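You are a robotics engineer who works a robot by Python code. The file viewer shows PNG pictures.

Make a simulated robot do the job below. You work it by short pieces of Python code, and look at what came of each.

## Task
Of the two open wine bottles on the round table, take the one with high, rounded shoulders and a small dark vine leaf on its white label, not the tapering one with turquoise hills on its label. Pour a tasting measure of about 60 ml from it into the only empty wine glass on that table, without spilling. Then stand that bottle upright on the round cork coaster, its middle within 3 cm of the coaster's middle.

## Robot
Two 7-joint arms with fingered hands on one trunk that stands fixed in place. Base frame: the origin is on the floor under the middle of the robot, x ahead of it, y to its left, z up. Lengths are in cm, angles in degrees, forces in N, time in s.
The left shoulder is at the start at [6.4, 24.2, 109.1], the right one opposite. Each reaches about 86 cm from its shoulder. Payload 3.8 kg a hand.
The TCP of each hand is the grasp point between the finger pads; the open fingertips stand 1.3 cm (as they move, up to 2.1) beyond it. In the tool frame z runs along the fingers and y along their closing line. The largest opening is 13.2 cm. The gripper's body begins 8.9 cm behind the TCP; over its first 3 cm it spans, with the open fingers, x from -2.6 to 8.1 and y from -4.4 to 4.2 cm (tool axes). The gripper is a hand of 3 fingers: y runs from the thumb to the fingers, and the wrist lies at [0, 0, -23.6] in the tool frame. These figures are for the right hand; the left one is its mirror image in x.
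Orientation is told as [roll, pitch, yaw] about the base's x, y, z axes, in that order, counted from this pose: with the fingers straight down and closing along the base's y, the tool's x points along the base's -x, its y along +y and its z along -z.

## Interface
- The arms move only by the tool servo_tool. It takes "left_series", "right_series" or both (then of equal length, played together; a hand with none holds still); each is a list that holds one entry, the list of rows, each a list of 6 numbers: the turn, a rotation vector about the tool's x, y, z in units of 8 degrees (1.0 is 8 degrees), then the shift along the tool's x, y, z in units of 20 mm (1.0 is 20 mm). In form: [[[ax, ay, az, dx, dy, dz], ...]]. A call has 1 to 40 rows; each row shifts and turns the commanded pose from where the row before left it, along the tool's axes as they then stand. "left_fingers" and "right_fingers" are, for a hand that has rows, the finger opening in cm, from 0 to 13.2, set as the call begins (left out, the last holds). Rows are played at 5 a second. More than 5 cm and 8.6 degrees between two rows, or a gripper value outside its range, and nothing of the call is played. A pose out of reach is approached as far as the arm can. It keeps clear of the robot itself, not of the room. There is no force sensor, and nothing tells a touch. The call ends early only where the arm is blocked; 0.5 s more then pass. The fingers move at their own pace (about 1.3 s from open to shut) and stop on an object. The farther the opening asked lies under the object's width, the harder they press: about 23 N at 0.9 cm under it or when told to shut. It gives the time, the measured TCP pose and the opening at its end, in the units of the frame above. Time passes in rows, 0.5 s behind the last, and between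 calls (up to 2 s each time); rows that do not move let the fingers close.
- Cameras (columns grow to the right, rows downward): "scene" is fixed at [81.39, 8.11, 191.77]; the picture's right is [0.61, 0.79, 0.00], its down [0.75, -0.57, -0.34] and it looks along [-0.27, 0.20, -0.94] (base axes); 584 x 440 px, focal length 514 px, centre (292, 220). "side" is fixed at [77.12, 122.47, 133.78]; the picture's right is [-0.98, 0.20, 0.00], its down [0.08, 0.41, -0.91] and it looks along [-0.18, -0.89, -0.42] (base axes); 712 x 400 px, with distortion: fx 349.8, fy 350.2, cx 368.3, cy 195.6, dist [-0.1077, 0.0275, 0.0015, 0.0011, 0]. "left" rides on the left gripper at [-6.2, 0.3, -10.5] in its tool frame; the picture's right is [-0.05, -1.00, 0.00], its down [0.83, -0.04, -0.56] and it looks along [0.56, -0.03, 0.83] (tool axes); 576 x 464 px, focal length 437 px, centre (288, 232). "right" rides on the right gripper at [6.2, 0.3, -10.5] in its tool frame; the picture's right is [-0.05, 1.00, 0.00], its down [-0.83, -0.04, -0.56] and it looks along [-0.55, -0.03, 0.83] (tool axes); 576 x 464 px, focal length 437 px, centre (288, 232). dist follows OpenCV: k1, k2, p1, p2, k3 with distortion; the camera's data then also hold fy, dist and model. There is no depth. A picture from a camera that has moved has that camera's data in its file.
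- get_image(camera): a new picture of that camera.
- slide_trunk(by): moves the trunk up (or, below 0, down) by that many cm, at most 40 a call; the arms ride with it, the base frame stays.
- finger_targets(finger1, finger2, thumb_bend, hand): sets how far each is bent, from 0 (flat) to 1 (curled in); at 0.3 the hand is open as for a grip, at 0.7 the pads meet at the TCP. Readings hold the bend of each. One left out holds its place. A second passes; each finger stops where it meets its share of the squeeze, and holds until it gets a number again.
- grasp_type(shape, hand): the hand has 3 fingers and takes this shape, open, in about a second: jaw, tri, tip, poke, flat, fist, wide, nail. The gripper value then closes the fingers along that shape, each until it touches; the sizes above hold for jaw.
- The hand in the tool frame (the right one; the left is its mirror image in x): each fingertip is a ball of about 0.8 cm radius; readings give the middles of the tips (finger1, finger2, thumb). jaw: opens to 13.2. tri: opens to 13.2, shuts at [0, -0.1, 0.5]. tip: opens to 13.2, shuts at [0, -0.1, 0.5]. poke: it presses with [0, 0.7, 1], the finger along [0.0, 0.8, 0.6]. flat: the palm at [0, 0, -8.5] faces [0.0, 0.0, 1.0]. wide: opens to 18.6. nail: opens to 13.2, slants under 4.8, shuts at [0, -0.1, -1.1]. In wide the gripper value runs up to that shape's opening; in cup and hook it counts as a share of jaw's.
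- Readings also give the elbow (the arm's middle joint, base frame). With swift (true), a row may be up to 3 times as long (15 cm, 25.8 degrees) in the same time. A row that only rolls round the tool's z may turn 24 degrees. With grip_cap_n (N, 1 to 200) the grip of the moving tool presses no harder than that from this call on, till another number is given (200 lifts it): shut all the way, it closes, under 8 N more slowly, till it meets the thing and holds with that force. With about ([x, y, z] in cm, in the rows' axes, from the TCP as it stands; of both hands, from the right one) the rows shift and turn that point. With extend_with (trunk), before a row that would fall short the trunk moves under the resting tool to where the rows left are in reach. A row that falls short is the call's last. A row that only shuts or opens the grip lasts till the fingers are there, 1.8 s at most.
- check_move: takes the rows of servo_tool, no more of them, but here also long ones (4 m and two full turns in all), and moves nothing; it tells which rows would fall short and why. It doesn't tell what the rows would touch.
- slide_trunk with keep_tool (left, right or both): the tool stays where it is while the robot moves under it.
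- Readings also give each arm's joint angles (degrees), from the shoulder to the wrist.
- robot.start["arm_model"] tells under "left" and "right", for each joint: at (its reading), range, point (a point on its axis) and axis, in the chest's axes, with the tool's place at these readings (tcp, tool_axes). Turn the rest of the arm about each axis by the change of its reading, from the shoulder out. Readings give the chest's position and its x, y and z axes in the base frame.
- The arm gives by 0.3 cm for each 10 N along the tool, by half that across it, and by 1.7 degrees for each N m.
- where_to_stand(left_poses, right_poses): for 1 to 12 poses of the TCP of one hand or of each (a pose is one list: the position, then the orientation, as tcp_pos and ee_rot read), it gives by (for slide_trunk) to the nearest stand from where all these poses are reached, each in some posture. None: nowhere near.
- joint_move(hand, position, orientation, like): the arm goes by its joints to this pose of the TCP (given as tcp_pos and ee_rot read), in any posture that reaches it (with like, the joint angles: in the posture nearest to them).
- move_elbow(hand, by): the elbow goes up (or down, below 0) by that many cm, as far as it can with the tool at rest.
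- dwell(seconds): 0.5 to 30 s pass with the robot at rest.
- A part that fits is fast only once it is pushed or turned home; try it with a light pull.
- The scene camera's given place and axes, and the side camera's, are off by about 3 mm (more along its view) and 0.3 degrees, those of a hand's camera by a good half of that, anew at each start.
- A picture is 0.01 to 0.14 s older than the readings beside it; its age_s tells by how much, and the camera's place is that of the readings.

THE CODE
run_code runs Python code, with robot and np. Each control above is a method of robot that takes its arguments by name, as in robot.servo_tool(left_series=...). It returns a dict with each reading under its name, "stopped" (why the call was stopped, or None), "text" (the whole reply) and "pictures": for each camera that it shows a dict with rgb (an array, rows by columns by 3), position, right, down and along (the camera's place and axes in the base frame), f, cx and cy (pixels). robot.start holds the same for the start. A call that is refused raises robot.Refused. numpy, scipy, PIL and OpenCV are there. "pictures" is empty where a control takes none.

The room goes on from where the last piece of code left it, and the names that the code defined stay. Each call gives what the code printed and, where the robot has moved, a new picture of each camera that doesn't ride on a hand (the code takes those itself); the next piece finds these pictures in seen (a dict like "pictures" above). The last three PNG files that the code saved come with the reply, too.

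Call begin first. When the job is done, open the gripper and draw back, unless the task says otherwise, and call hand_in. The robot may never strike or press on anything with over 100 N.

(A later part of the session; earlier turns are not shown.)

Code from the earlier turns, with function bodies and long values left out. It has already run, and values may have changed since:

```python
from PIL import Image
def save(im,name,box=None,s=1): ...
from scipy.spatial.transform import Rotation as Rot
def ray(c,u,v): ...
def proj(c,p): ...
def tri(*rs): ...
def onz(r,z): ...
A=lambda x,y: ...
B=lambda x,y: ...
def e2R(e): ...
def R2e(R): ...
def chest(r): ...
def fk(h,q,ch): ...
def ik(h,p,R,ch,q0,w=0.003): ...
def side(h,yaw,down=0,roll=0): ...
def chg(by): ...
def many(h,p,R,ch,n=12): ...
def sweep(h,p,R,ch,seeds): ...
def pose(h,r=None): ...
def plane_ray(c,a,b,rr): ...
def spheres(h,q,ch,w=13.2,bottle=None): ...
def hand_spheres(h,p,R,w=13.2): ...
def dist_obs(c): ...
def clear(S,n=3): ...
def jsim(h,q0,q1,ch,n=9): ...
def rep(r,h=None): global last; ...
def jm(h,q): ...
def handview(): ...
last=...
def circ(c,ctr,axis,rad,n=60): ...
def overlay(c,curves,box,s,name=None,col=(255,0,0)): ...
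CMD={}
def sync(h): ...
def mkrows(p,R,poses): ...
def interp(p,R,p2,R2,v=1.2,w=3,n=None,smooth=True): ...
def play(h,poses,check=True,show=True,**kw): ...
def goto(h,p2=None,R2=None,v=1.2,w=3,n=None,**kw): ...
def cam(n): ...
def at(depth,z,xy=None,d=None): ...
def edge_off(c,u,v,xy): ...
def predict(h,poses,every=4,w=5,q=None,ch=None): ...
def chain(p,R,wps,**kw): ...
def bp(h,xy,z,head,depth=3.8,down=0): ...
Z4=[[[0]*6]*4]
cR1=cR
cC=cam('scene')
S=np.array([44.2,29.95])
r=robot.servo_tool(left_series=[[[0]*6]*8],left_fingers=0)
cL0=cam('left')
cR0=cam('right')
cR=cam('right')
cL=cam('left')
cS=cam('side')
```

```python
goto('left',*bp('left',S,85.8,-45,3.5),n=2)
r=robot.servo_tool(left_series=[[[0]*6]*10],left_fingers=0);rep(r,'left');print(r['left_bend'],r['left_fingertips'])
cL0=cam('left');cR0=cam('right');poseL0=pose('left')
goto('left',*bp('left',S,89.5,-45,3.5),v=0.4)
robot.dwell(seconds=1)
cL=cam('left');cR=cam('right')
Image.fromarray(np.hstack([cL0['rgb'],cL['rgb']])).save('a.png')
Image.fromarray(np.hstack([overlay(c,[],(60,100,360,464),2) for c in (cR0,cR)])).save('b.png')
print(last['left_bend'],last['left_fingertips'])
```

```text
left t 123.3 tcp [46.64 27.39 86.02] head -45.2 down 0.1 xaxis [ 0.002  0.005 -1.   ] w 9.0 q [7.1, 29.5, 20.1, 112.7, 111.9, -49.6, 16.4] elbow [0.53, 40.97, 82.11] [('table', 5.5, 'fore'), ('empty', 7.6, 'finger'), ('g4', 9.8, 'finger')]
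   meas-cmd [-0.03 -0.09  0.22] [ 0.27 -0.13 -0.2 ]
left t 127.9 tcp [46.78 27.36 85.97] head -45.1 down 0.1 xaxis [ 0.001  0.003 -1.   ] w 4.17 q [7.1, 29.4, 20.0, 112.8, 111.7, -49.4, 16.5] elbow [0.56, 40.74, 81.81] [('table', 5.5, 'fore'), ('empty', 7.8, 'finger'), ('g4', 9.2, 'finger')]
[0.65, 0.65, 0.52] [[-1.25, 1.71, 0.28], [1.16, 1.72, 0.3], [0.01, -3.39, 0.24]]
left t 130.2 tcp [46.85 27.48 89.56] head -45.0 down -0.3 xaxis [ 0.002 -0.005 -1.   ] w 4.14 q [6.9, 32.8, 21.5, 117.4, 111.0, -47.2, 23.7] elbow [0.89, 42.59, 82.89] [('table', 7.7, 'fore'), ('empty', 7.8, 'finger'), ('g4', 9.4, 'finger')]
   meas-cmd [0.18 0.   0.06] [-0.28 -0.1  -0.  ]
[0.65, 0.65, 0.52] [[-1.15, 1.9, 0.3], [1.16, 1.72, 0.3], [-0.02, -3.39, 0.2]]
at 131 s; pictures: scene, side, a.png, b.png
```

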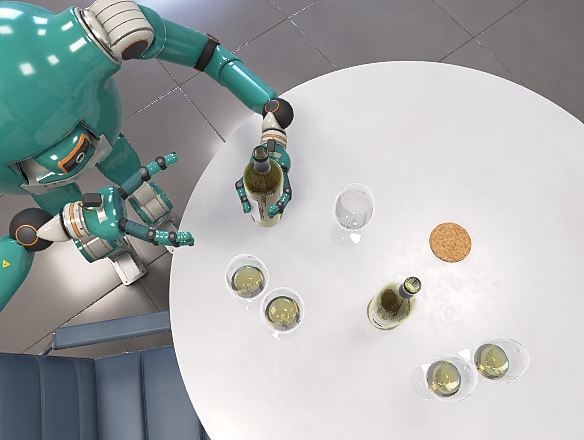

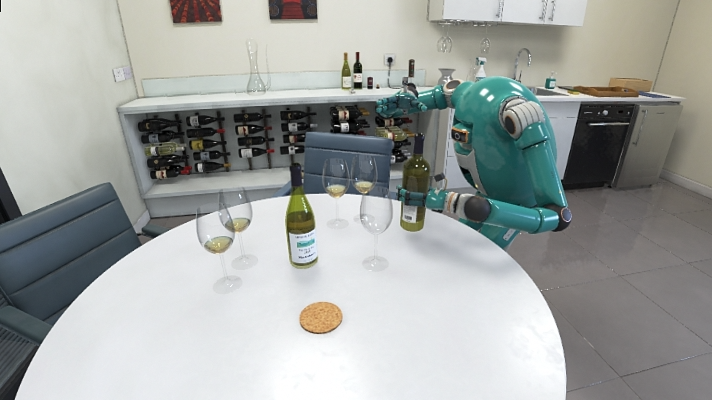

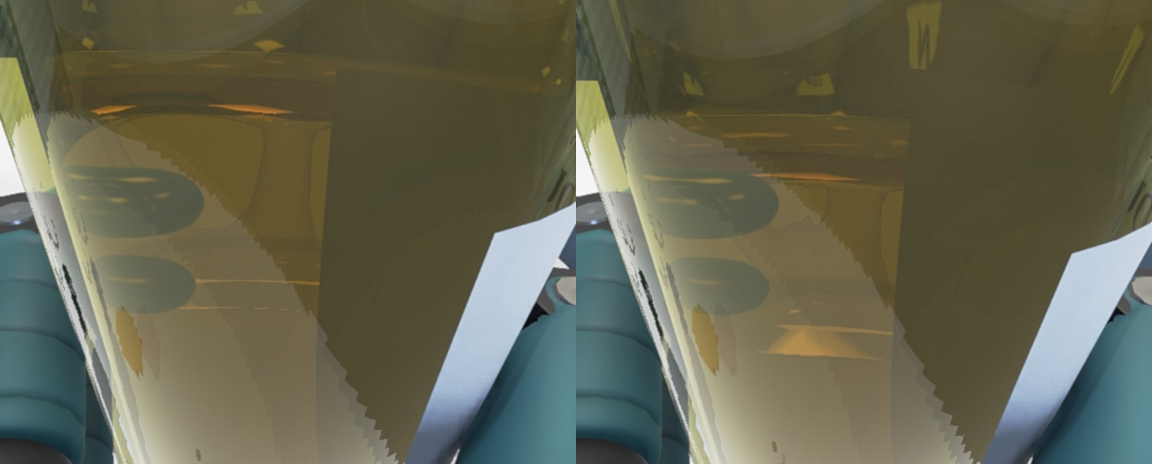

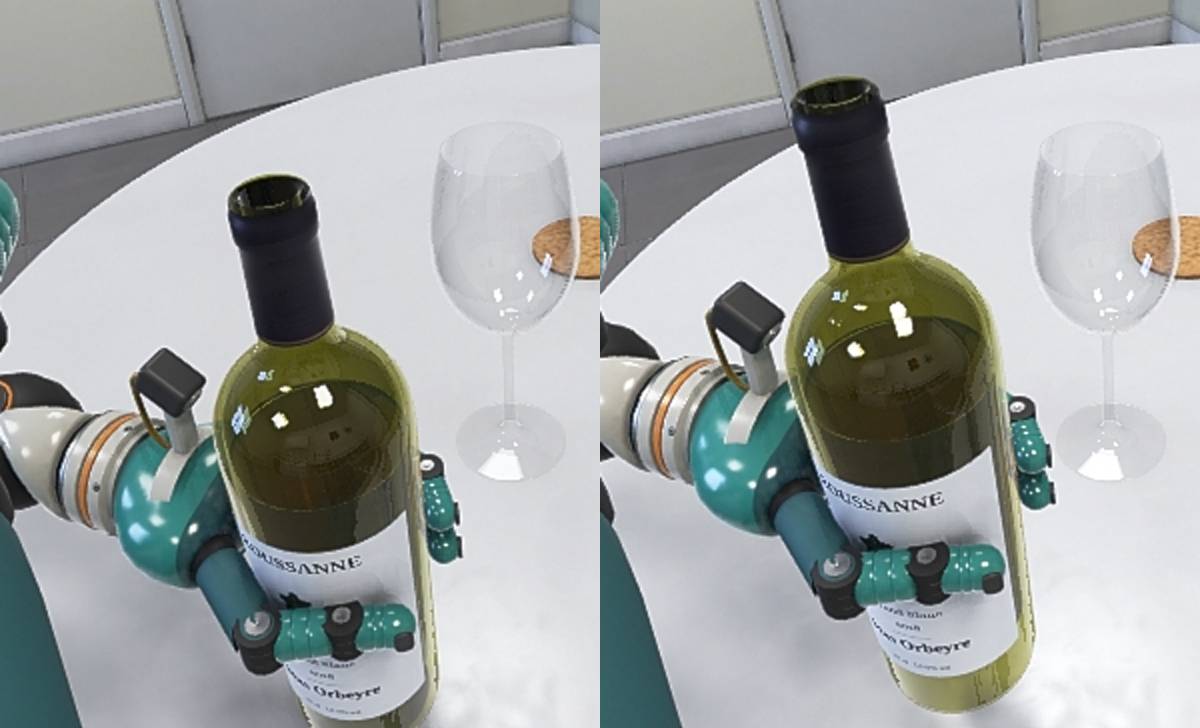

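```python
cLa=cL
wps=[bp('left',(42,35),95,-40,3.5),bp('left',(43,55),96,-10,3.5),bp('left',(54,63),94,5,3.5)]
poses=chain(*CMD['left'],wps,v=1.3)
predict('left',poses,every=4);
```

```text
[46. 31. 93.] q [  4.  36.  28. 121. 112. -46.  28.] e 0.0 elbow [-1. 44. 84.] [('empty', 7.4, 'finger'), ('table', 10.3, 'fore'), ('g4', 12.2, 'finger')]
   [45. 33. 95.] q [  1.  37.  33. 122. 114. -46.  32.] e 0.0 elbow [-2. 45. 86.] [('empty', 7.1, 'finger'), ('table', 12.4, 'fore'), ('g4', 14.6, 'finger')]
   [45. 38. 95.] q [ -0.  37.  37. 120. 113. -44.  32.] e 0.0 elbow [-3. 45. 86.] [('empty', 5.5, 'finger'), ('table', 13.0, 'fore'), ('g4', 17.8, 'finger')]
   [46. 44. 96.] q [ -1.  38.  41. 116. 112. -42.  33.] e 0.0 elbow [-3. 46. 87.] [('empty', 6.6, 'finger'), ('table', 13.7, 'fore'), ('g4', 22.5, 'finger')]
   [46. 50. 96.] q [ -2.  39.  44. 112. 110. -38.  35.] e 0.0 elbow [-3. 46. 87.] [('empty', 8.1, 'finger'), ('table', 14.2, 'fore'), ('g4', 27.6, 'finger')]
   [46. 54. 96.] q [ -1.  40.  46. 109. 108. -35.  36.] e 0.0 elbow [-3. 47. 88.] [('empty', 9.5, 'finger'), ('table', 14.5, 'fore'), ('taper', 29.9, 'finger')]
   [50. 57. 95.] q [  3.  43.  42. 103. 104. -30.  39.] e 0.0 elbow [-0. 48. 88.] [('empty', 8.9, 'finger'), ('table', 13.3, 'fore'), ('taper', 27.9, 'finger')]
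   [54. 61. 95.] q [  9.  47.  37.  95.  98. -24.  42.] e 0.0 elbow [ 4. 49. 88.] [('empty', 9.9, 'finger'), ('table', 12.1, 'fore'), ('taper', 26.1, 'finger')]
   [57. 63. 94.] q [ 15.  50.  33.  87.  94. -20.  44.] e 0.0 elbow [ 7. 49. 89.] [('empty', 10.9, 'finger'), ('table', 11.4, 'fore'), ('taper', 25.5, 'finger')]
at 131 s; pictures: none, as the robot has not moved
```

```python
play('left',poses)
cL=cam('left');cR=cam('right')
Image.fromarray(np.hstack([cLa['rgb'],cL['rgb']])).save('a.png');save(cR,'b.png',None,2)
G=np.array([58.7,41.8])
def campose(cpos,head,down):
    R=side('right',head,down);return np.array(cpos)-R@[6.2,0.3,-10.5],R
for cpos,head,down in [((39,21,98),46,-16),((38,22,100),44,-12),((40,17,100),53,-14)]:
    tp=campose(cpos,head,down);print(cpos,tp[0].round(1))
    predict('right',chain(*CMD['right'],[(np.array([45,26,110.]),side('right',55,-5)),tp],v=2),every=4,w=13.2)
```

```text
left t 139.2 tcp [57.62 63.17 94.08] head 5.2 down -0.0 xaxis [ 0.     0.002 -1.   ] w 4.08 q [15.7, 49.0, 33.5, 87.8, 92.0, -20.6, 45.5] elbow [7.05, 48.92, 88.54] [('empty', 10.7, 'finger'), ('table', 11.2, 'fore'), ('taper', 25.8, 'finger')]
   meas-cmd [ 0.13 -0.14  0.08] [ 0.1  -0.02  0.2 ]
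(39, 21, 98) [47.  29.7 94.9]
   [ 45.  21. 111.] q [ 84.  25. -51. 124.   6. -50. 146.] e 0.0 elbow [ 37. -26.  97.] [('chair', 9.5, 'upper'), ('g4', 12.3, 'finger'), ('g3', 16.0, 'finger')]
   [ 45.  26. 109.] q [ 82.  12. -55. 113. -10. -52. 149.] e 0.0 elbow [ 35. -20.  94.] [('g4', 10.7, 'finger'), ('chair', 13.0, 'upper'), ('g3', 14.8, 'finger')]
   [ 46.  28. 100.] q [ 67.   3. -59.  99. -41. -39. 159.] e 0.01 elbow [ 28. -17.  86.] [('g4', 4.1, 'finger'), ('g3', 10.3, 'finger'), ('empty', 13.5, 'finger')]
   [47. 30. 95.] q [ 52.  -8. -51.  86. -71. -23. 171.] e 0.04 elbow [ 20. -14.  82.] [('g4', 4.1, 'finger'), ('table', 9.4, 'fore'), ('g3', 9.9, 'finger')]
(38, 22, 100) [46.1 30.2 96.1]
   [ 45.  21. 111.] q [ 84.  25. -51. 124.   6. -50. 146.] e 0.0 elbow [ 37. -26.  97.] [('chair', 9.5, 'upper'), ('g4', 12.3, 'finger'), ('g3', 16.0, 'finger')]
   [ 45.  26. 109.] q [ 82.  12. -55. 113. -10. -52. 149.] e 0.0 elbow [ 35. -19.  94.] [('g4', 10.8, 'finger'), ('chair', 13.2, 'upper'), ('g3', 15.0, 'finger')]
   [ 46.  29. 101.] q [ 70.   3. -60. 101. -36. -45. 157.] e 0.01 elbow [ 30. -17.  87.] [('g4', 5.2, 'finger'), ('g3', 11.2, 'finger'), ('empty', 13.7, 'finger')]
   [46. 30. 96.] q [ 64.  -2. -62.  91. -55. -42. 168.] e 0.0 elbow [ 26. -15.  85.] [('g4', 5.2, 'finger'), ('g3', 11.0, 'finger'), ('table', 12.0, 'fore')]
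(40, 17, 100) [46.8 26.5 96.5]
   [ 45.  21. 111.] q [ 84.  25. -51. 124.   6. -50. 146.] e 0.0 elbow [ 37. -26.  97.] [('chair', 9.5, 'upper'), ('g4', 12.3, 'finger'), ('g3', 16.0, 'finger')]
   [ 45.  26. 109.] q [ 82.  13. -55. 113. -10. -51. 149.] e 0.0 elbow [ 35. -20.  94.] [('g4', 10.5, 'finger'), ('chair', 12.6, 'upper'), ('g3', 14.7, 'finger')]
   [ 46.  26. 100.] q [ 65.   8. -57. 103. -35. -33. 156.] e 0.01 elbow [ 29. -20.  86.] [('g4', 2.6, 'finger'), ('g3', 9.3, 'finger'), ('chair', 11.0, 'upper')]
   [47. 27. 97.] q [ 57.   4. -54.  97. -48. -23. 160.] e 0.01 elbow [ 25. -19.  83.] [('g4', 1.8, 'finger'), ('g3', 8.6, 'finger'), ('table', 12.0, 'fore')]
at 139 s; pictures: scene, side, a.png, b.png
```

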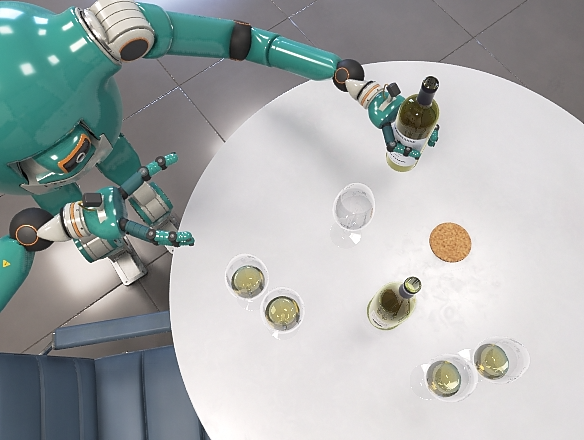

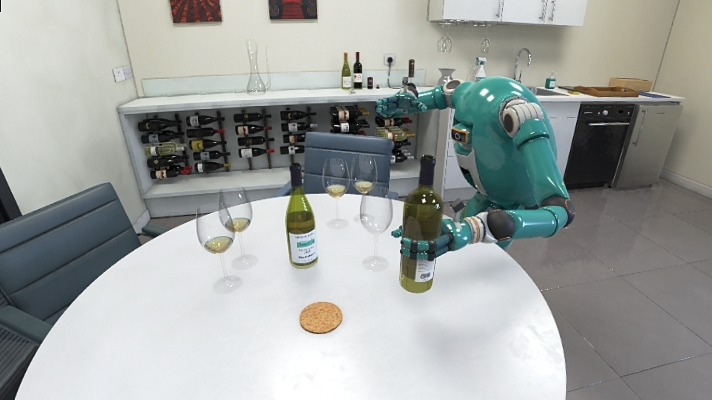

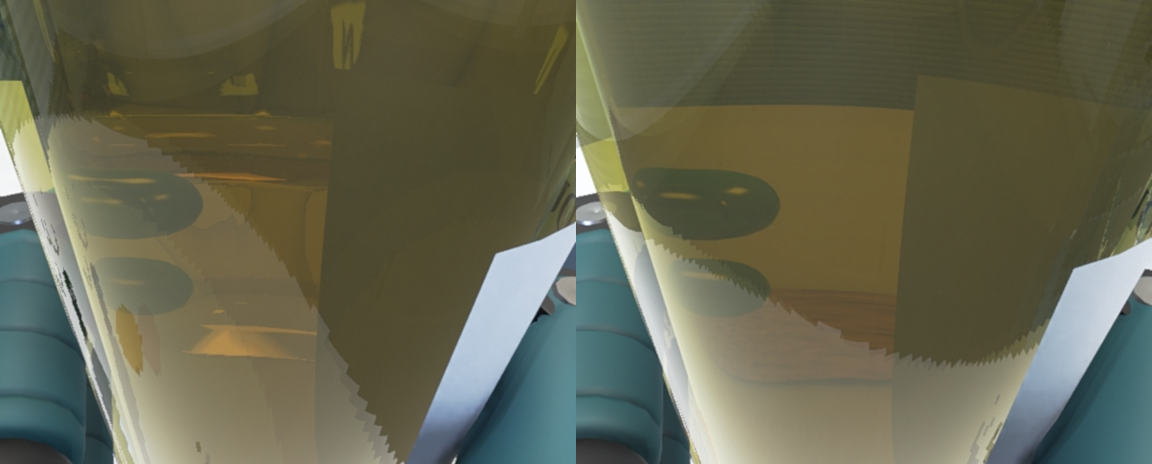

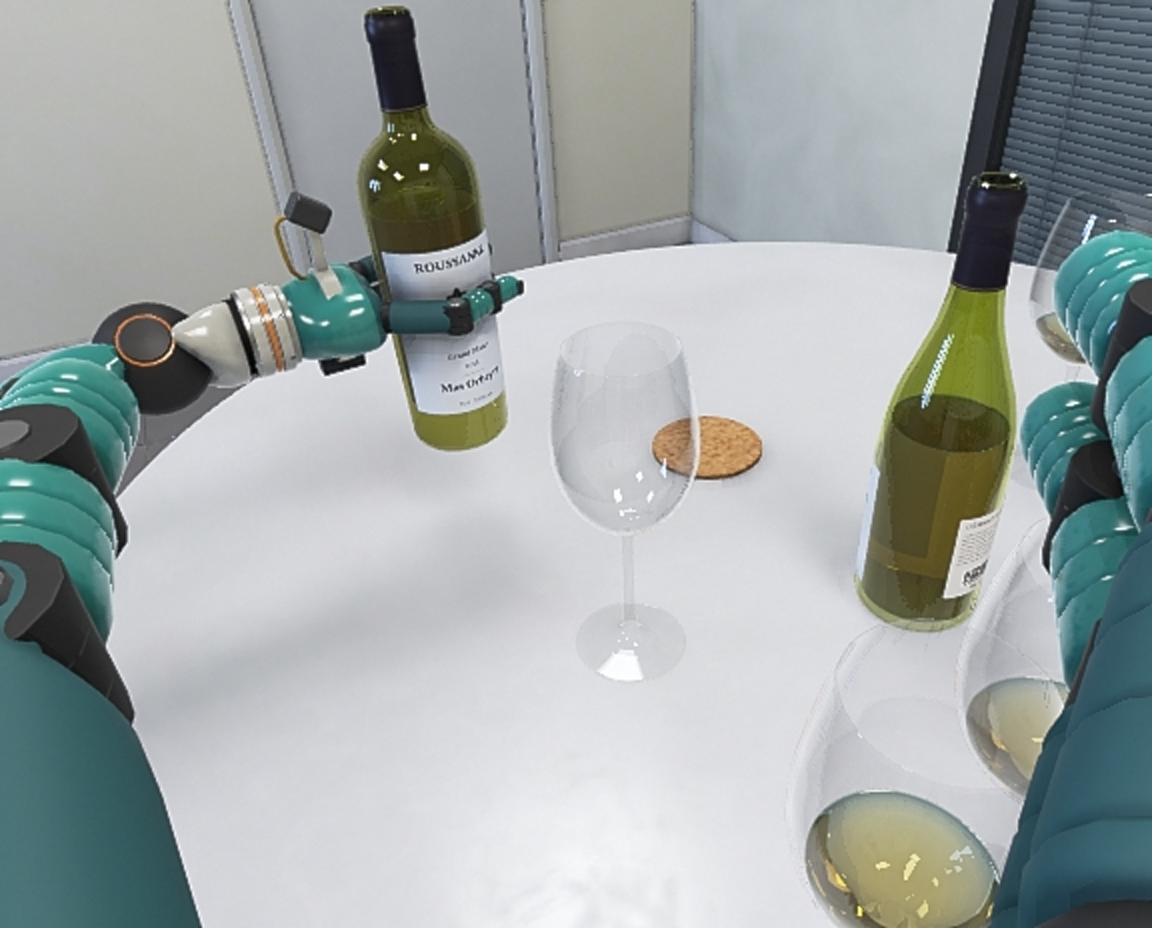

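```python
cR2=cR;poseL2=pose('left');cC2=cam('scene');cS2=cam('side')
tp=campose((38,23,100),48,-15)
poses=chain(*CMD['right'],[(np.array([44,28,108.]),side('right',55,-5)),tp],v=2)
predict('right',poses,every=4,w=13.2)
play('right',poses)
cR=cam('right');save(cR,'a.png',None,2);save(cR,'b.png',(200,80,400,330),5)
```

```text
[ 44.  20. 110.] q [ 83.  26. -52. 124.   6. -49. 146.] e 0.0 elbow [ 37. -27.  96.] [('chair', 8.8, 'upper'), ('g4', 11.6, 'finger'), ('g3', 15.7, 'finger')]
   [ 44.  28. 108.] q [ 82.   9. -56. 111. -11. -52. 148.] e 0.0 elbow [ 35. -18.  93.] [('g4', 10.9, 'finger'), ('chair', 14.3, 'upper'), ('g3', 15.6, 'finger')]
   [ 45.  30. 101.] q [ 70.   2. -59.  99. -37. -41. 157.] e 0.01 elbow [ 29. -16.  87.] [('g4', 6.6, 'finger'), ('empty', 12.4, 'finger'), ('g3', 12.6, 'finger')]
   [46. 32. 97.] q [ 61.  -5. -58.  87. -62. -32. 171.] e 0.01 elbow [ 24. -14.  84.] [('g4', 6.6, 'finger'), ('empty', 10.3, 'finger'), ('table', 11.2, 'fore')]
right t 143.4 tcp [45.61 32.03 96.87] head 47.8 down -14.7 xaxis [-0.166 -0.192  0.967] w 13.13 q [50.7, -13.0, -48.6, 86.9, -59.9, -20.6, 155.4] elbow [18.85, -11.08, 82.29] [('g4', 6.8, 'finger'), ('empty', 10.4, 'finger'), ('table', 11.1, 'fore')]
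   meas-cmd [-0.03  0.1   0.14] [ 0.01  0.47 -0.15]
at 143 s; pictures: scene, side, a.png, b.png
```

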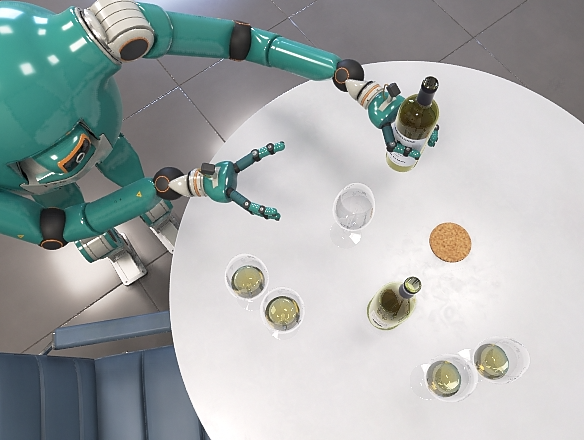

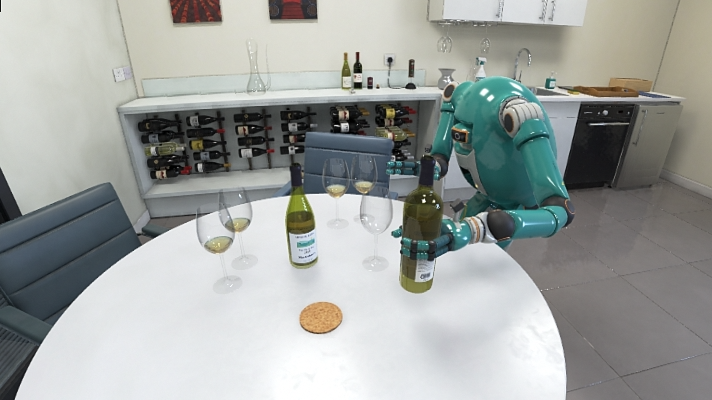

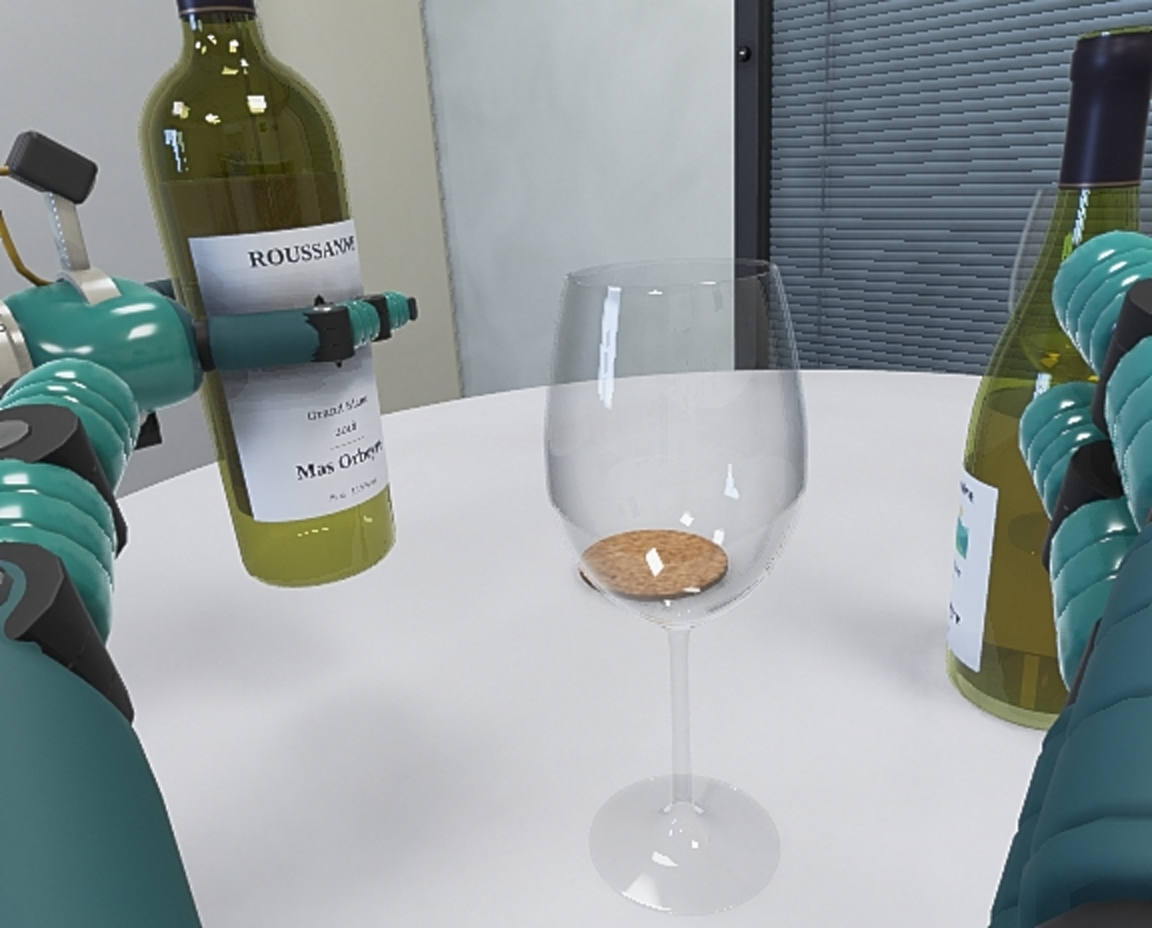

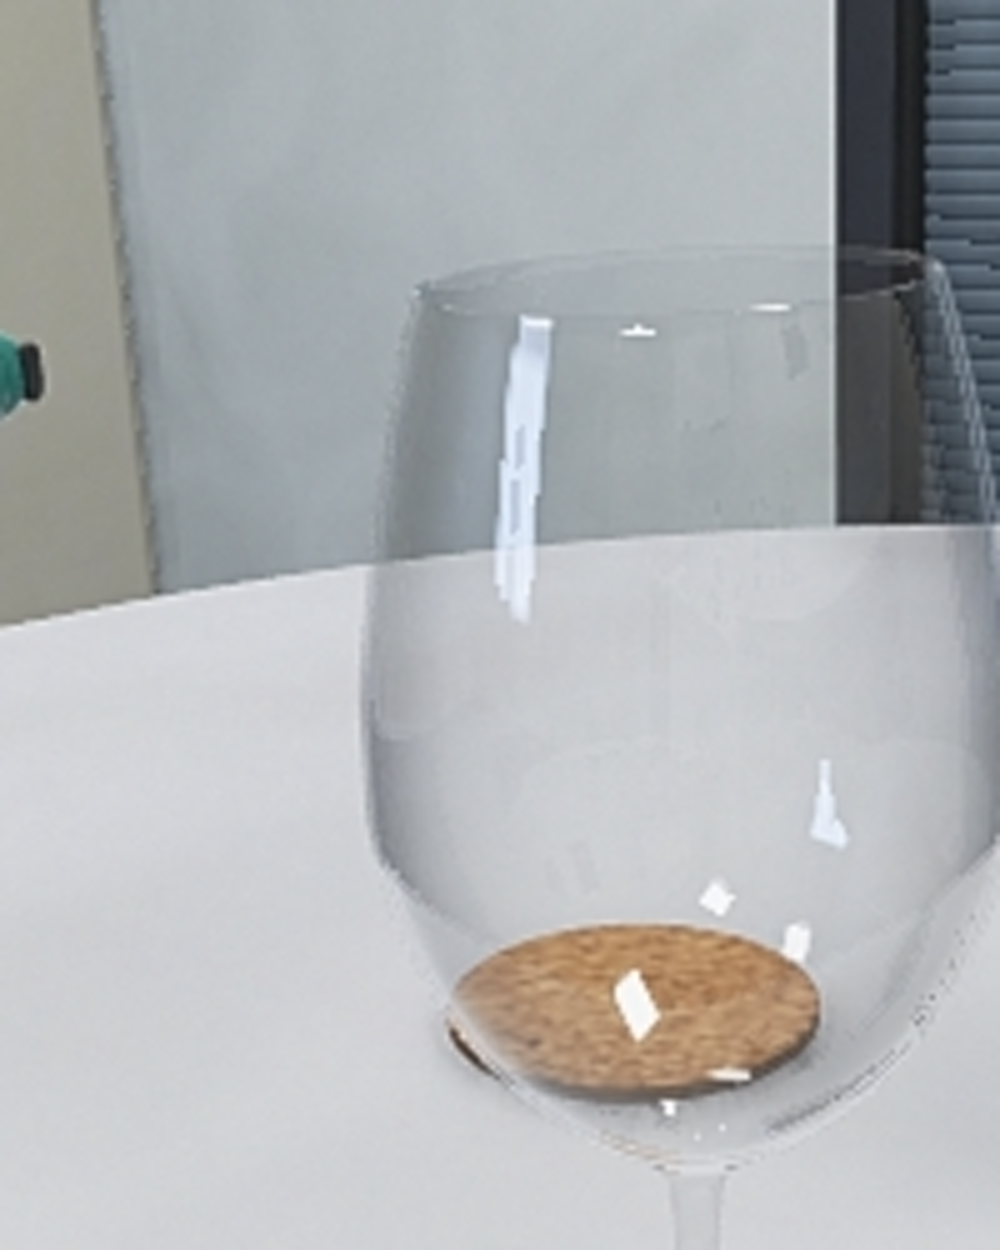

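```python
cE=cR
def enh(c,box,s,lo,hi,name=None):
    im=overlay(c,[],box,s).astype(float);im=np.clip((im-lo)/(hi-lo)*255,0,255).astype(np.uint8)
    if name: Image.fromarray(im).save(name)
    return im
enh(cE,(262,200,412,330),8,140,235,'a.png');
enh(cE,(262,115,412,215),8,60,220,'b.png');
Image.fromarray(np.hstack([overlay(cC2,[],(370,60,460,180),6),overlay(cS2,[],(385,150,475,300),4.8)[:720]])).save('c.png')
```

```text
at 143 s; pictures: a.png, b.png, c.png
```

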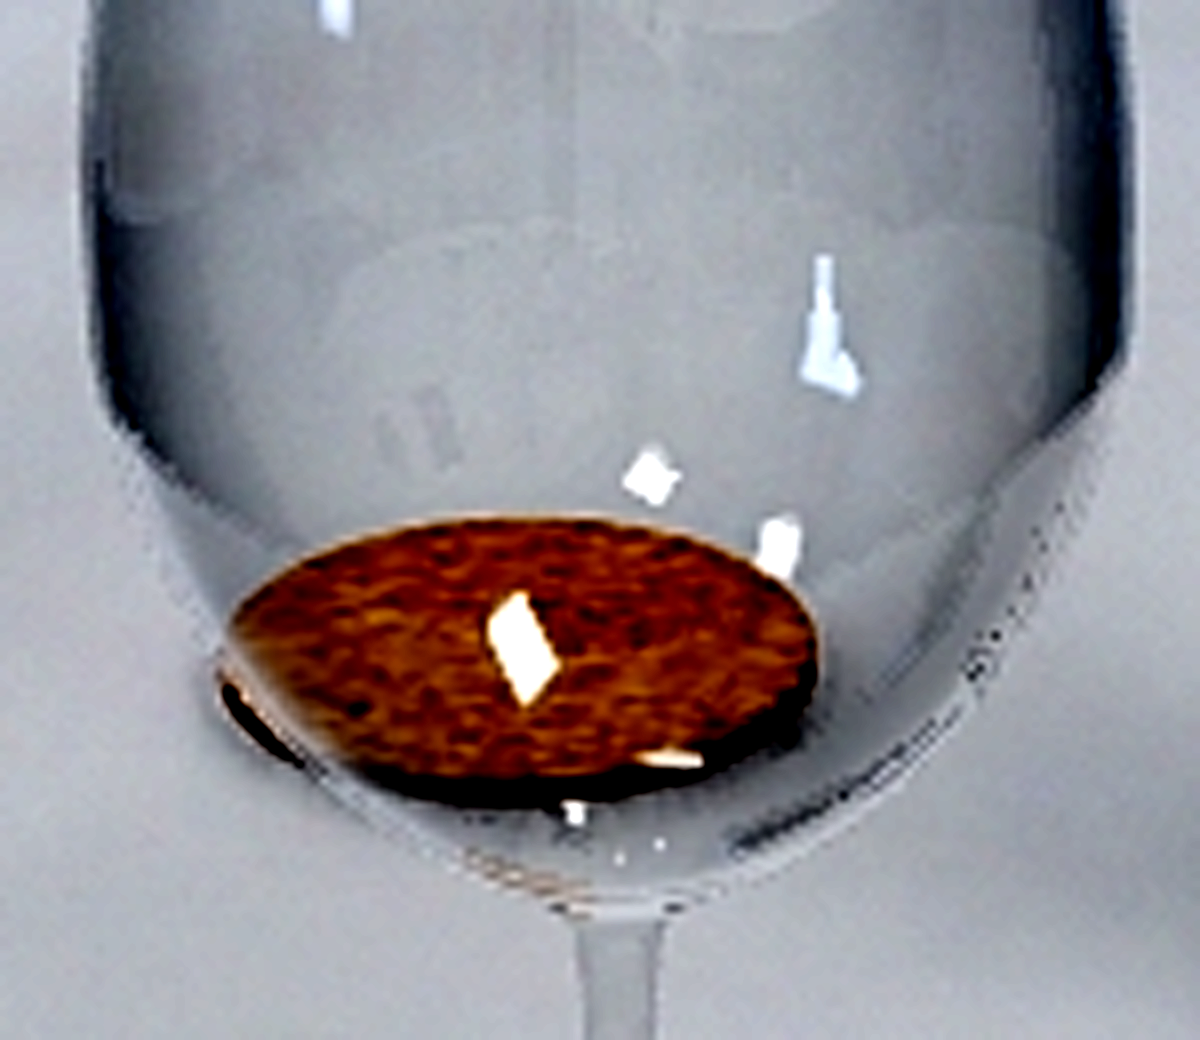

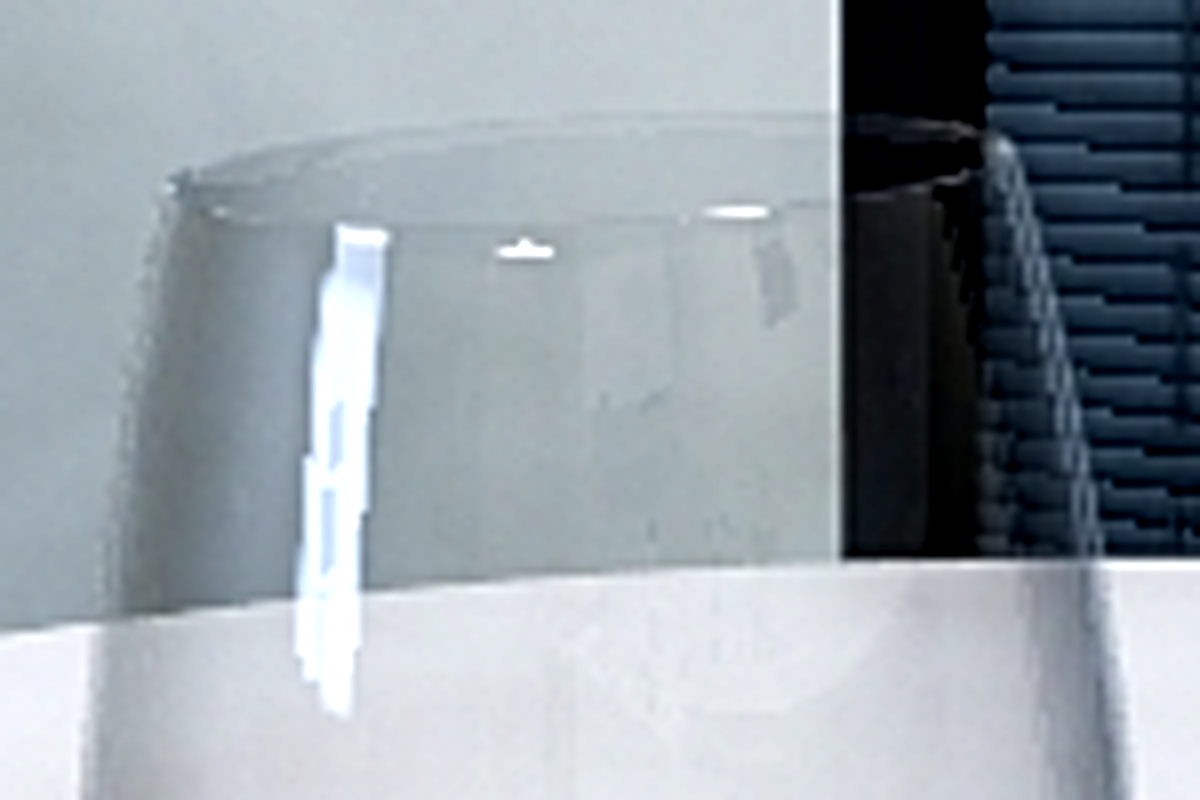

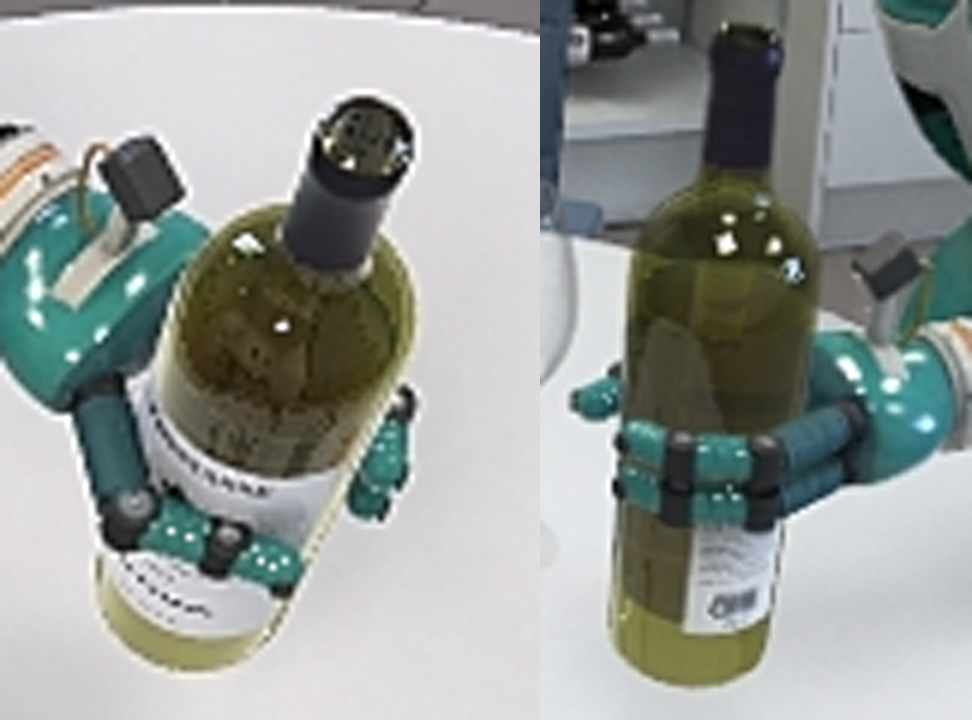

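```python
E1=lambda x,y:ray(cE,262+x/8,200+y/8)
E2=lambda x,y:ray(cE,262+x/8,115+y/8)
rimE=E2(588,168);footE=ray(cE,684.5/2,843/2)
print('rim',tri(rimE,ray(cR1,622/2,348/2)),tri(rimE,B(985,343)),tri(rimE,A(471,114)),tri(rimE,ray(cR1,622/2,348/2),B(985,343),A(471,114)))
print('foot',tri(footE,ray(cR1,632/2,641/2)),tri(footE,B(978,718)),onz(footE,73.9))
G=np.array([58.7,41.85])
sil=[E2(166,190),E2(128,380),E2(100,620),E2(1012,150),E2(1070,350),E2(1108,570),E1(80,60),E1(79,200),E1(92,370),E1(130,490),E1(172,580),E1(222,660),E1(300,755),E1(380,822),E1(460,870),E1(560,912),
     E1(1132,60),E1(1137,200),E1(1126,350),E1(1090,480),E1(1040,590),E1(980,690),E1(900,780),E1(820,840),E1(740,888),E1(680,912)]
def rad_at(r,z,G):
    o,d=r;return np.linalg.norm((o+d*(z-o[2])/d[2])[:2]-G)
Ls=sil[0:3]+sil[6:16];Rs=sil[3:6]+sil[16:]
for z in np.arange(83,97.5,0.5):
    print(z,round(min(rad_at(r,z,G) for r in Ls),2),round(min(rad_at(r,z,G) for r in Rs),2))
# bottle in hand
mouth=tri(ray(cR2,387/2,11/2),ray(cC2,370+364/6,60+137/6),ray(cS2,385+(746-540)/4.8,150+34/4.8));print('mouth',mouth)
base=tri(ray(cR2,462/2,428/2),ray(cC2,370+187/6,60+587/6),ray(cS2,385+(689-540)/4.8,150+645/4.8));print('base',base)
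p,R=poseL2;print(R.T@(mouth[0]-p),R.T@(base[0]-p))
```

```text
rim (array([59.04, 42.58, 96.68]), [0.03, 0.03]) (array([58.36, 41.73, 96.94]), [0.19, 0.19]) (array([58.55, 41.92, 96.71]), [0.14, 0.14]) (array([58.57, 41.83, 96.98]), [0.29, 0.16, 0.17, 0.17])
foot (array([59.12, 42.51, 73.89]), [0.15, 0.15]) (array([58.84, 42.29, 73.98]), [0.08, 0.08]) [58.99 42.34 73.9 ]
83.0 2.06 1.93
83.5 1.29 1.09
84.0 0.78 0.36
84.5 1.03 0.76
85.0 1.74 1.41
85.5 2.35 1.92
86.0 2.88 2.41
86.5 3.3 2.9
87.0 3.69 3.1
87.5 3.92 3.39
88.0 4.14 3.59
88.5 4.38 3.77
89.0 4.51 3.95
89.5 4.66 4.06
90.0 4.7 4.11
90.5 5.1 4.33
91.0 4.68 4.07
91.5 4.73 4.35
92.0 4.77 4.03
92.5 4.57 4.16
93.0 4.6 4.39
93.5 4.35 3.77
94.0 4.98 4.23
94.5 6.09 5.49
95.0 4.36 3.75
95.5 4.11 3.67
96.0 5.55 5.35
96.5 4.23 3.83
97.0 4.01 3.39
mouth (array([ 53.13,  61.58, 112.11]), [0.23, 0.1, 0.2])
base (array([53.89, 62.25, 81.99]), [0.48, 0.44, 0.31])
[-18.03458518  -1.14683053  -4.60517288] [12.08682798 -0.59805449 -3.80503881]
at 143 s; pictures: none, as the robot has not moved
```

```python
G=np.array([58.65,42.15]);RIM=96.9
M_t=np.array([-18.05,-1.1,-4.55]);B_t=np.array([12.15,-0.6,-3.8])
OUT=np.array([(0,3.4),(0.5,3.85),(1,3.92),(19.8,3.92),(20.8,3.8),(21.8,3.4),(22.7,2.7),(23.4,1.95),(24.1,1.52),(24.8,1.42),(28.4,1.38),(28.6,1.5),(29.8,1.5),(30.2,1.4)])
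def bottle_world(pr):
    p,R=pr;m=p+R@M_t;b=p+R@B_t;a=(m-b)/np.linalg.norm(m-b);return m,a
def bcurves(c,m,a):
    cur=[];L=[];Rr=[]
    for s,rr in OUT:
        ctr=m-a*(30.2-s);v=ctr-c['position'];n=np.cross(a,v);n/=np.linalg.norm(n)
        L.append(ctr+n*rr);Rr.append(ctr-n*rr)
    return [proj(c,np.array(L)),proj(c,np.array(Rr)),circ(c,m,a,1.4),circ(c,m-a*29.7,a,3.85)]
m,a=bottle_world(poseL2)
i1=overlay(cR2,bcurves(cR2,m,a)+[circ(cR2,m-a*(30.2-18.3),[0,0,1],3.55)],(160,0,280,240),4)
i2=overlay(cE,bcurves(cE,m,a)+[circ(cE,m-a*(30.2-18.3),[0,0,1],3.55)],(40,0,220,300),3.2)
Image.fromarray(np.hstack([i1,i2])).save('a.png')
def model(wall,bot,level,rneck):
    s=np.arange(bot+0.025,30.2,0.05);ri=np.maximum(np.interp(s,OUT[:,0],OUT[:,1])-wall,0);ri=np.where(s>24.2,rneck,np.maximum(ri,rneck))
    V0=(np.pi*ri**2*0.05)[s<level].sum()
    def vol(th,head=0):
        th=np.radians(th);zl=30.2*np.cos(th)-rneck*np.sin(th)+head
        u=np.clip((zl-s*np.cos(th))/np.sin(th)/ri,-1,1)
        return (ri**2*(np.pi/2+np.arcsin(u)+u*np.sqrt(1-u*u))*0.05).sum()
    return V0,vol
for par in [(0.35,2,18.3,1.0),(0.3,2,18.3,1.2),(0.45,2.5,18.3,0.95),(0.35,2,18.8,1.0)]:
    V0,vol=model(*par);print(par,round(V0),[(t,round(V0-vol(t))) for t in range(60,84,2)])
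```

```text
(0.35, 2, 18.3, 1.0) 653 [(60, -179), (62, -179), (64, -178), (66, -177), (68, -173), (70, -166), (72, -154), (74, -139), (76, -116), (78, -84), (80, -38), (82, 32)]
(0.3, 2, 18.3, 1.2) 671 [(60, -189), (62, -188), (64, -187), (66, -183), (68, -177), (70, -167), (72, -153), (74, -133), (76, -107), (78, -69), (80, -15), (82, 61)]
(0.45, 2.5, 18.3, 0.95) 598 [(60, -168), (62, -168), (64, -167), (66, -166), (68, -163), (70, -158), (72, -148), (74, -134), (76, -115), (78, -86), (80, -44), (82, 19)]
(0.35, 2, 18.8, 1.0) 673 [(60, -159), (62, -159), (64, -158), (66, -157), (68, -153), (70, -146), (72, -134), (74, -119), (76, -96), (78, -64), (80, -18), (82, 52)]
at 143 s; pictures: a.png
```

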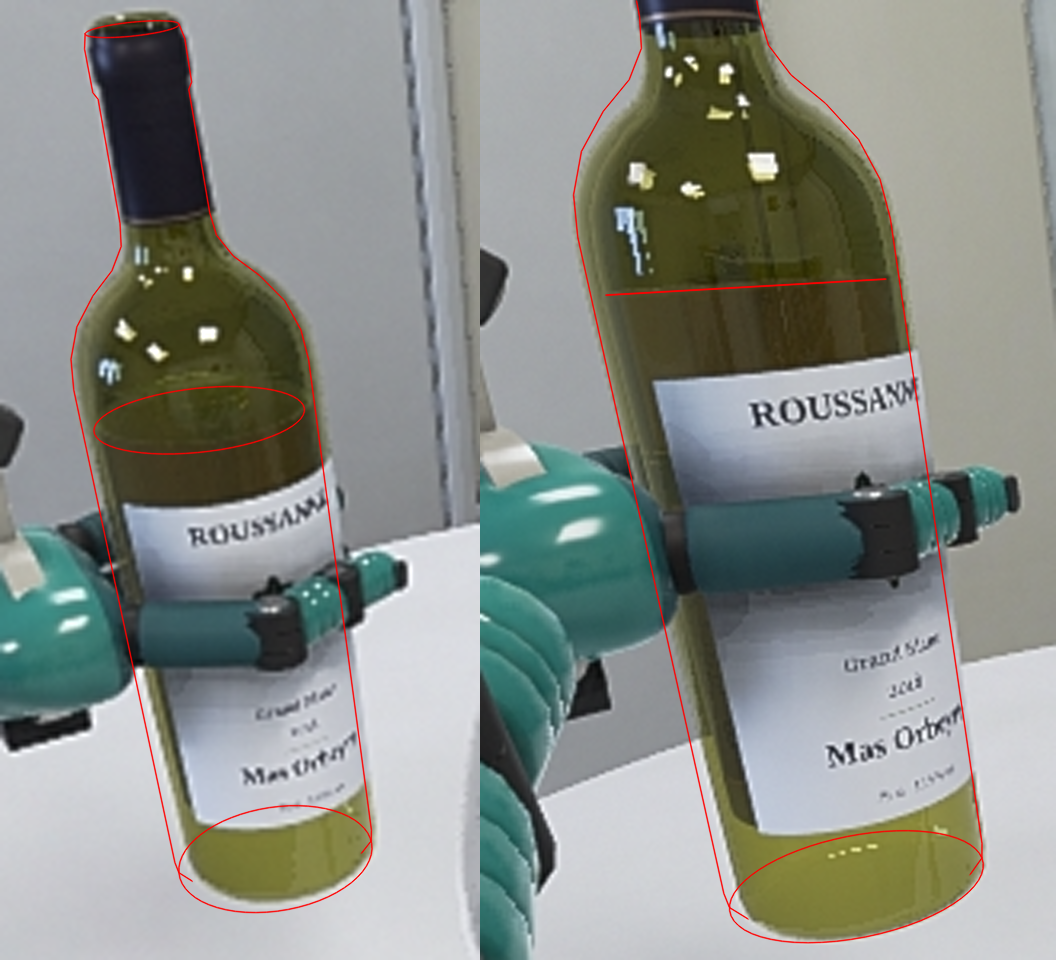

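```python
H=5;kax=np.array([np.cos(np.radians(H)),np.sin(np.radians(H)),0]);fwd=np.array([kax[1],-kax[0],0])
def Rup(head):
    R=side('left',head);a=R@(M_t-B_t);a/=np.linalg.norm(a);v=np.cross(a,[0,0,1.])
    return Rot.from_rotvec(v/np.linalg.norm(v)*np.arcsin(np.linalg.norm(v))).as_matrix()@R
def pourpose(th,back,up):
    R=Rot.from_rotvec(kax*np.radians(th)).as_matrix()@Rup(H)
    t=np.radians(th);dn=fwd*np.cos(t)-np.array([0,0,1])*np.sin(t)
    lip=np.array([*G,RIM+up])-fwd*back
    return lip-1.3*dn-R@M_t,R
GP=np.array([(73.8,3.9),(74.5,0.6),(84.2,0.5),(85,1.6),(86,2.65),(87,3.4),(88,3.87),(89,4.23),(90,4.4),(92,4.4),(94,4.05),(96.9,3.35)])
gz=np.linspace(73.8,96.9,100);gr=np.interp(gz,GP[:,0],GP[:,1])
def bottle_pts(pr):
    m,a=bottle_world(pr);u=np.cross(a,[1,0,0.01]);u/=np.linalg.norm(u);v=np.cross(a,u)
    s=np.arange(0,30.21,0.3);rr=np.interp(s,OUT[:,0],OUT[:,1]);an=np.linspace(0,2*np.pi,24,endpoint=False)
    return (m-np.outer(30.2-s,a))[:,None,:]+rr[:,None,None]*(np.outer(np.cos(an),u)+np.outer(np.sin(an),v))[None]
def bclear(pr):
    X=bottle_pts(pr).reshape(-1,3);rho=np.linalg.norm(X[:,:2]-G,axis=1)
    return round(float(np.hypot(rho[:,None]-gr,X[:,2:3]-gz).min()),2),round(float(X[:,2].min()-73.8),1)
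poses=chain(*CMD['left'],[pourpose(30,8,13),pourpose(60,2,6)],v=1.2,w=3.5)
print([bclear(p) for p in poses])
q=predict('left',poses,every=4)
more=[pourpose(t,1,2.2) for t in [70,76,82,86]];print([bclear(p) for p in more]);predict('left',more,every=1,q=q);
```

```text
[(12.22, 7.9), (12.0, 7.9), (11.7, 7.9), (11.22, 8.0), (10.47, 8.1), (9.71, 8.3), (9.01, 8.5), (8.44, 8.7), (8.04, 8.9), (7.74, 9.0), (7.34, 9.2), (6.88, 9.5), (6.4, 9.9), (5.9, 10.4), (5.44, 10.9), (5.09, 11.3), (4.79, 11.8), (4.42, 12.1)]
   [59. 62. 95.] q [ 17.  51.  30.  87.  86. -19.  40.] e 0.0 elbow [ 8. 50. 89.] [('empty', 9.9, 'finger'), ('table', 11.7, 'fore'), ('taper', 23.9, 'finger')]
   [61. 61. 95.] q [ 19.  53.  27.  87.  77. -17.  37.] e 0.0 elbow [ 9. 50. 90.] [('empty', 9.2, 'finger'), ('table', 12.1, 'fore'), ('taper', 22.3, 'finger')]
   [61. 61. 95.] q [ 19.  55.  25.  88.  74. -15.  31.] e 0.0 elbow [ 9. 51. 91.] [('empty', 9.5, 'finger'), ('table', 12.9, 'fore'), ('taper', 22.3, 'finger')]
   [61. 61. 96.] q [ 17.  59.  22.  88.  70. -11.  23.] e 0.0 elbow [ 9. 52. 93.] [('empty', 8.3, 'cam'), ('table', 14.2, 'fore'), ('taper', 22.8, 'finger')]
   [61. 61. 96.] q [ 16.  60.  21.  88.  68. -10.  21.] e 0.0 elbow [ 9. 52. 93.] [('empty', 7.9, 'cam'), ('table', 14.6, 'fore'), ('taper', 23.0, 'finger')]
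[(1.17, 12.8), (1.48, 15.7), (1.76, 18.6), (1.94, 20.7)]
   [61. 61. 95.] q [15. 61. 18. 87. 64. -6. 17.] e 0.0 elbow [ 8. 53. 94.] [('empty', 7.3, 'cam'), ('table', 14.9, 'fore'), ('taper', 23.4, 'finger')]
   [61. 62. 97.] q [15. 63. 19. 88. 62. -7. 15.] e 0.0 elbow [ 8. 53. 95.] [('empty', 7.5, 'cam'), ('table', 16.1, 'fore'), ('taper', 24.0, 'finger')]
   [61. 62. 99.] q [15. 65. 21. 89. 59. -9. 13.] e 0.0 elbow [ 8. 53. 96.] [('empty', 7.7, 'cam'), ('table', 17.2, 'fore'), ('taper', 24.4, 'finger')]
   [ 61.  62. 100.] q [ 14.  66.  22.  90.  57. -10.  12.] e 0.0 elbow [ 8. 54. 96.] [('empty', 7.9, 'cam'), ('table', 17.9, 'fore'), ('taper', 24.6, 'finger')]
at 143 s; pictures: none, as the robot has not moved
```

```python
H=0;kax=np.array([np.cos(np.radians(H)),np.sin(np.radians(H)),0]);fwd=np.array([kax[1],-kax[0],0])
rep(robot.move_elbow(hand='left',by=-4),'left')
poses=chain(*CMD['left'],[pourpose(30,8,13),pourpose(60,2,6)],v=1.2,w=3.5)
print(min(bclear(p)[0] for p in poses))
q=predict('left',poses,every=6)
more=[pourpose(t,1,2.2) for t in [70,76,82,86]];predict('left',more,every=1,q=q);
play('left',poses)
print(last['left_bend'],last['left_fingertips'])
def look(box=(130,0,430,330),s=3):
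    global cR,cC,cS,cL
    cR=cam('right');cC=cam('scene');cS=cam('side');cL=cam('left')
    m,a=bottle_world(pose('left'))
    overlay(cR,bcurves(cR,m,a)+[circ(cR,[*G,RIM],[0,0,1],3.35)],box,s,'a.png')
    i1=overlay(cC,bcurves(cC,m,a)+[circ(cC,[*G,RIM],[0,0,1],3.35)],(320,120,470,250),5)
    i2=overlay(cS,bcurves(cS,m,a)+[circ(cS,[*G,RIM],[0,0,1],3.35)],(340,160,450,290),5)
    Image.fromarray(np.hstack([i1,i2])).save('b.png');save(cL,'c.png')
look((0,0,430,330),2.8)
```

```text
left t 144.3 tcp [57.53 63.39 94.16] head 4.9 down -0.1 xaxis [ 0.001  0.002 -1.   ] w 4.13 q [23.5, 39.7, 43.3, 88.1, 81.5, -33.4, 43.6] elbow [10.48, 45.36, 85.23] [('table', 7.6, 'fore'), ('empty', 10.8, 'finger'), ('taper', 25.8, 'finger')]
4.42
   [61. 62. 95.] q [ 28.  43.  39.  83.  83. -34.  23.] e 0.0 elbow [13. 46. 87.] [('table', 7.8, 'upper'), ('empty', 9.3, 'finger'), ('taper', 22.2, 'finger')]
   [63. 61. 95.] q [ 30.  45.  36.  81.  83. -33.   6.] e 0.0 elbow [14. 47. 87.] [('table', 8.2, 'upper'), ('empty', 9.5, 'finger'), ('taper', 21.2, 'finger')]
   [63. 61. 96.] q [ 29.  46.  35.  82.  84. -31. -14.] e 0.0 elbow [14. 47. 88.] [('empty', 7.9, 'cam'), ('table', 8.6, 'upper'), ('taper', 21.8, 'finger')]
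   [63. 61. 95.] q [ 29.  45.  35.  81.  85. -30. -26.] e 0.01 elbow [14. 47. 87.] [('empty', 7.3, 'cam'), ('table', 8.3, 'upper'), ('taper', 22.3, 'finger')]
   [63. 61. 97.] q [ 29.  48.  34.  82.  84. -31. -28.] e 0.0 elbow [14. 48. 88.] [('empty', 7.5, 'cam'), ('table', 9.2, 'upper'), ('taper', 22.8, 'finger')]
   [63. 61. 99.] q [ 29.  50.  34.  83.  82. -31. -30.] e 0.0 elbow [14. 49. 89.] [('empty', 7.7, 'cam'), ('table', 10.1, 'upper'), ('taper', 23.2, 'finger')]
   [ 63.  61. 100.] q [ 29.  51.  34.  84.  81. -31. -31.] e 0.0 elbow [14. 49. 90.] [('empty', 7.9, 'cam'), ('table', 10.7, 'upper'), ('taper', 23.4, 'finger')]
left t 148.3 tcp [63.01 61.03 95.65] head 1.1 down 0.9 xaxis [-0.024  0.855 -0.518] w 4.1 q [28.8, 46.7, 33.9, 81.8, 84.3, -30.4, -13.4] elbow [13.49, 47.49, 87.83] [('empty', 7.8, 'cam'), ('table', 8.8, 'upper'), ('taper', 21.9, 'finger')]
   meas-cmd [0.26 0.09 0.02] [-0.27  0.13 -0.14]
[0.66, 0.66, 0.52] [[-1.24, 1.56, 0.26], [1.17, 1.61, 0.26], [0.05, -3.31, 0.2]]
at 148 s; pictures: scene, side, a.png, b.png, c.png
```

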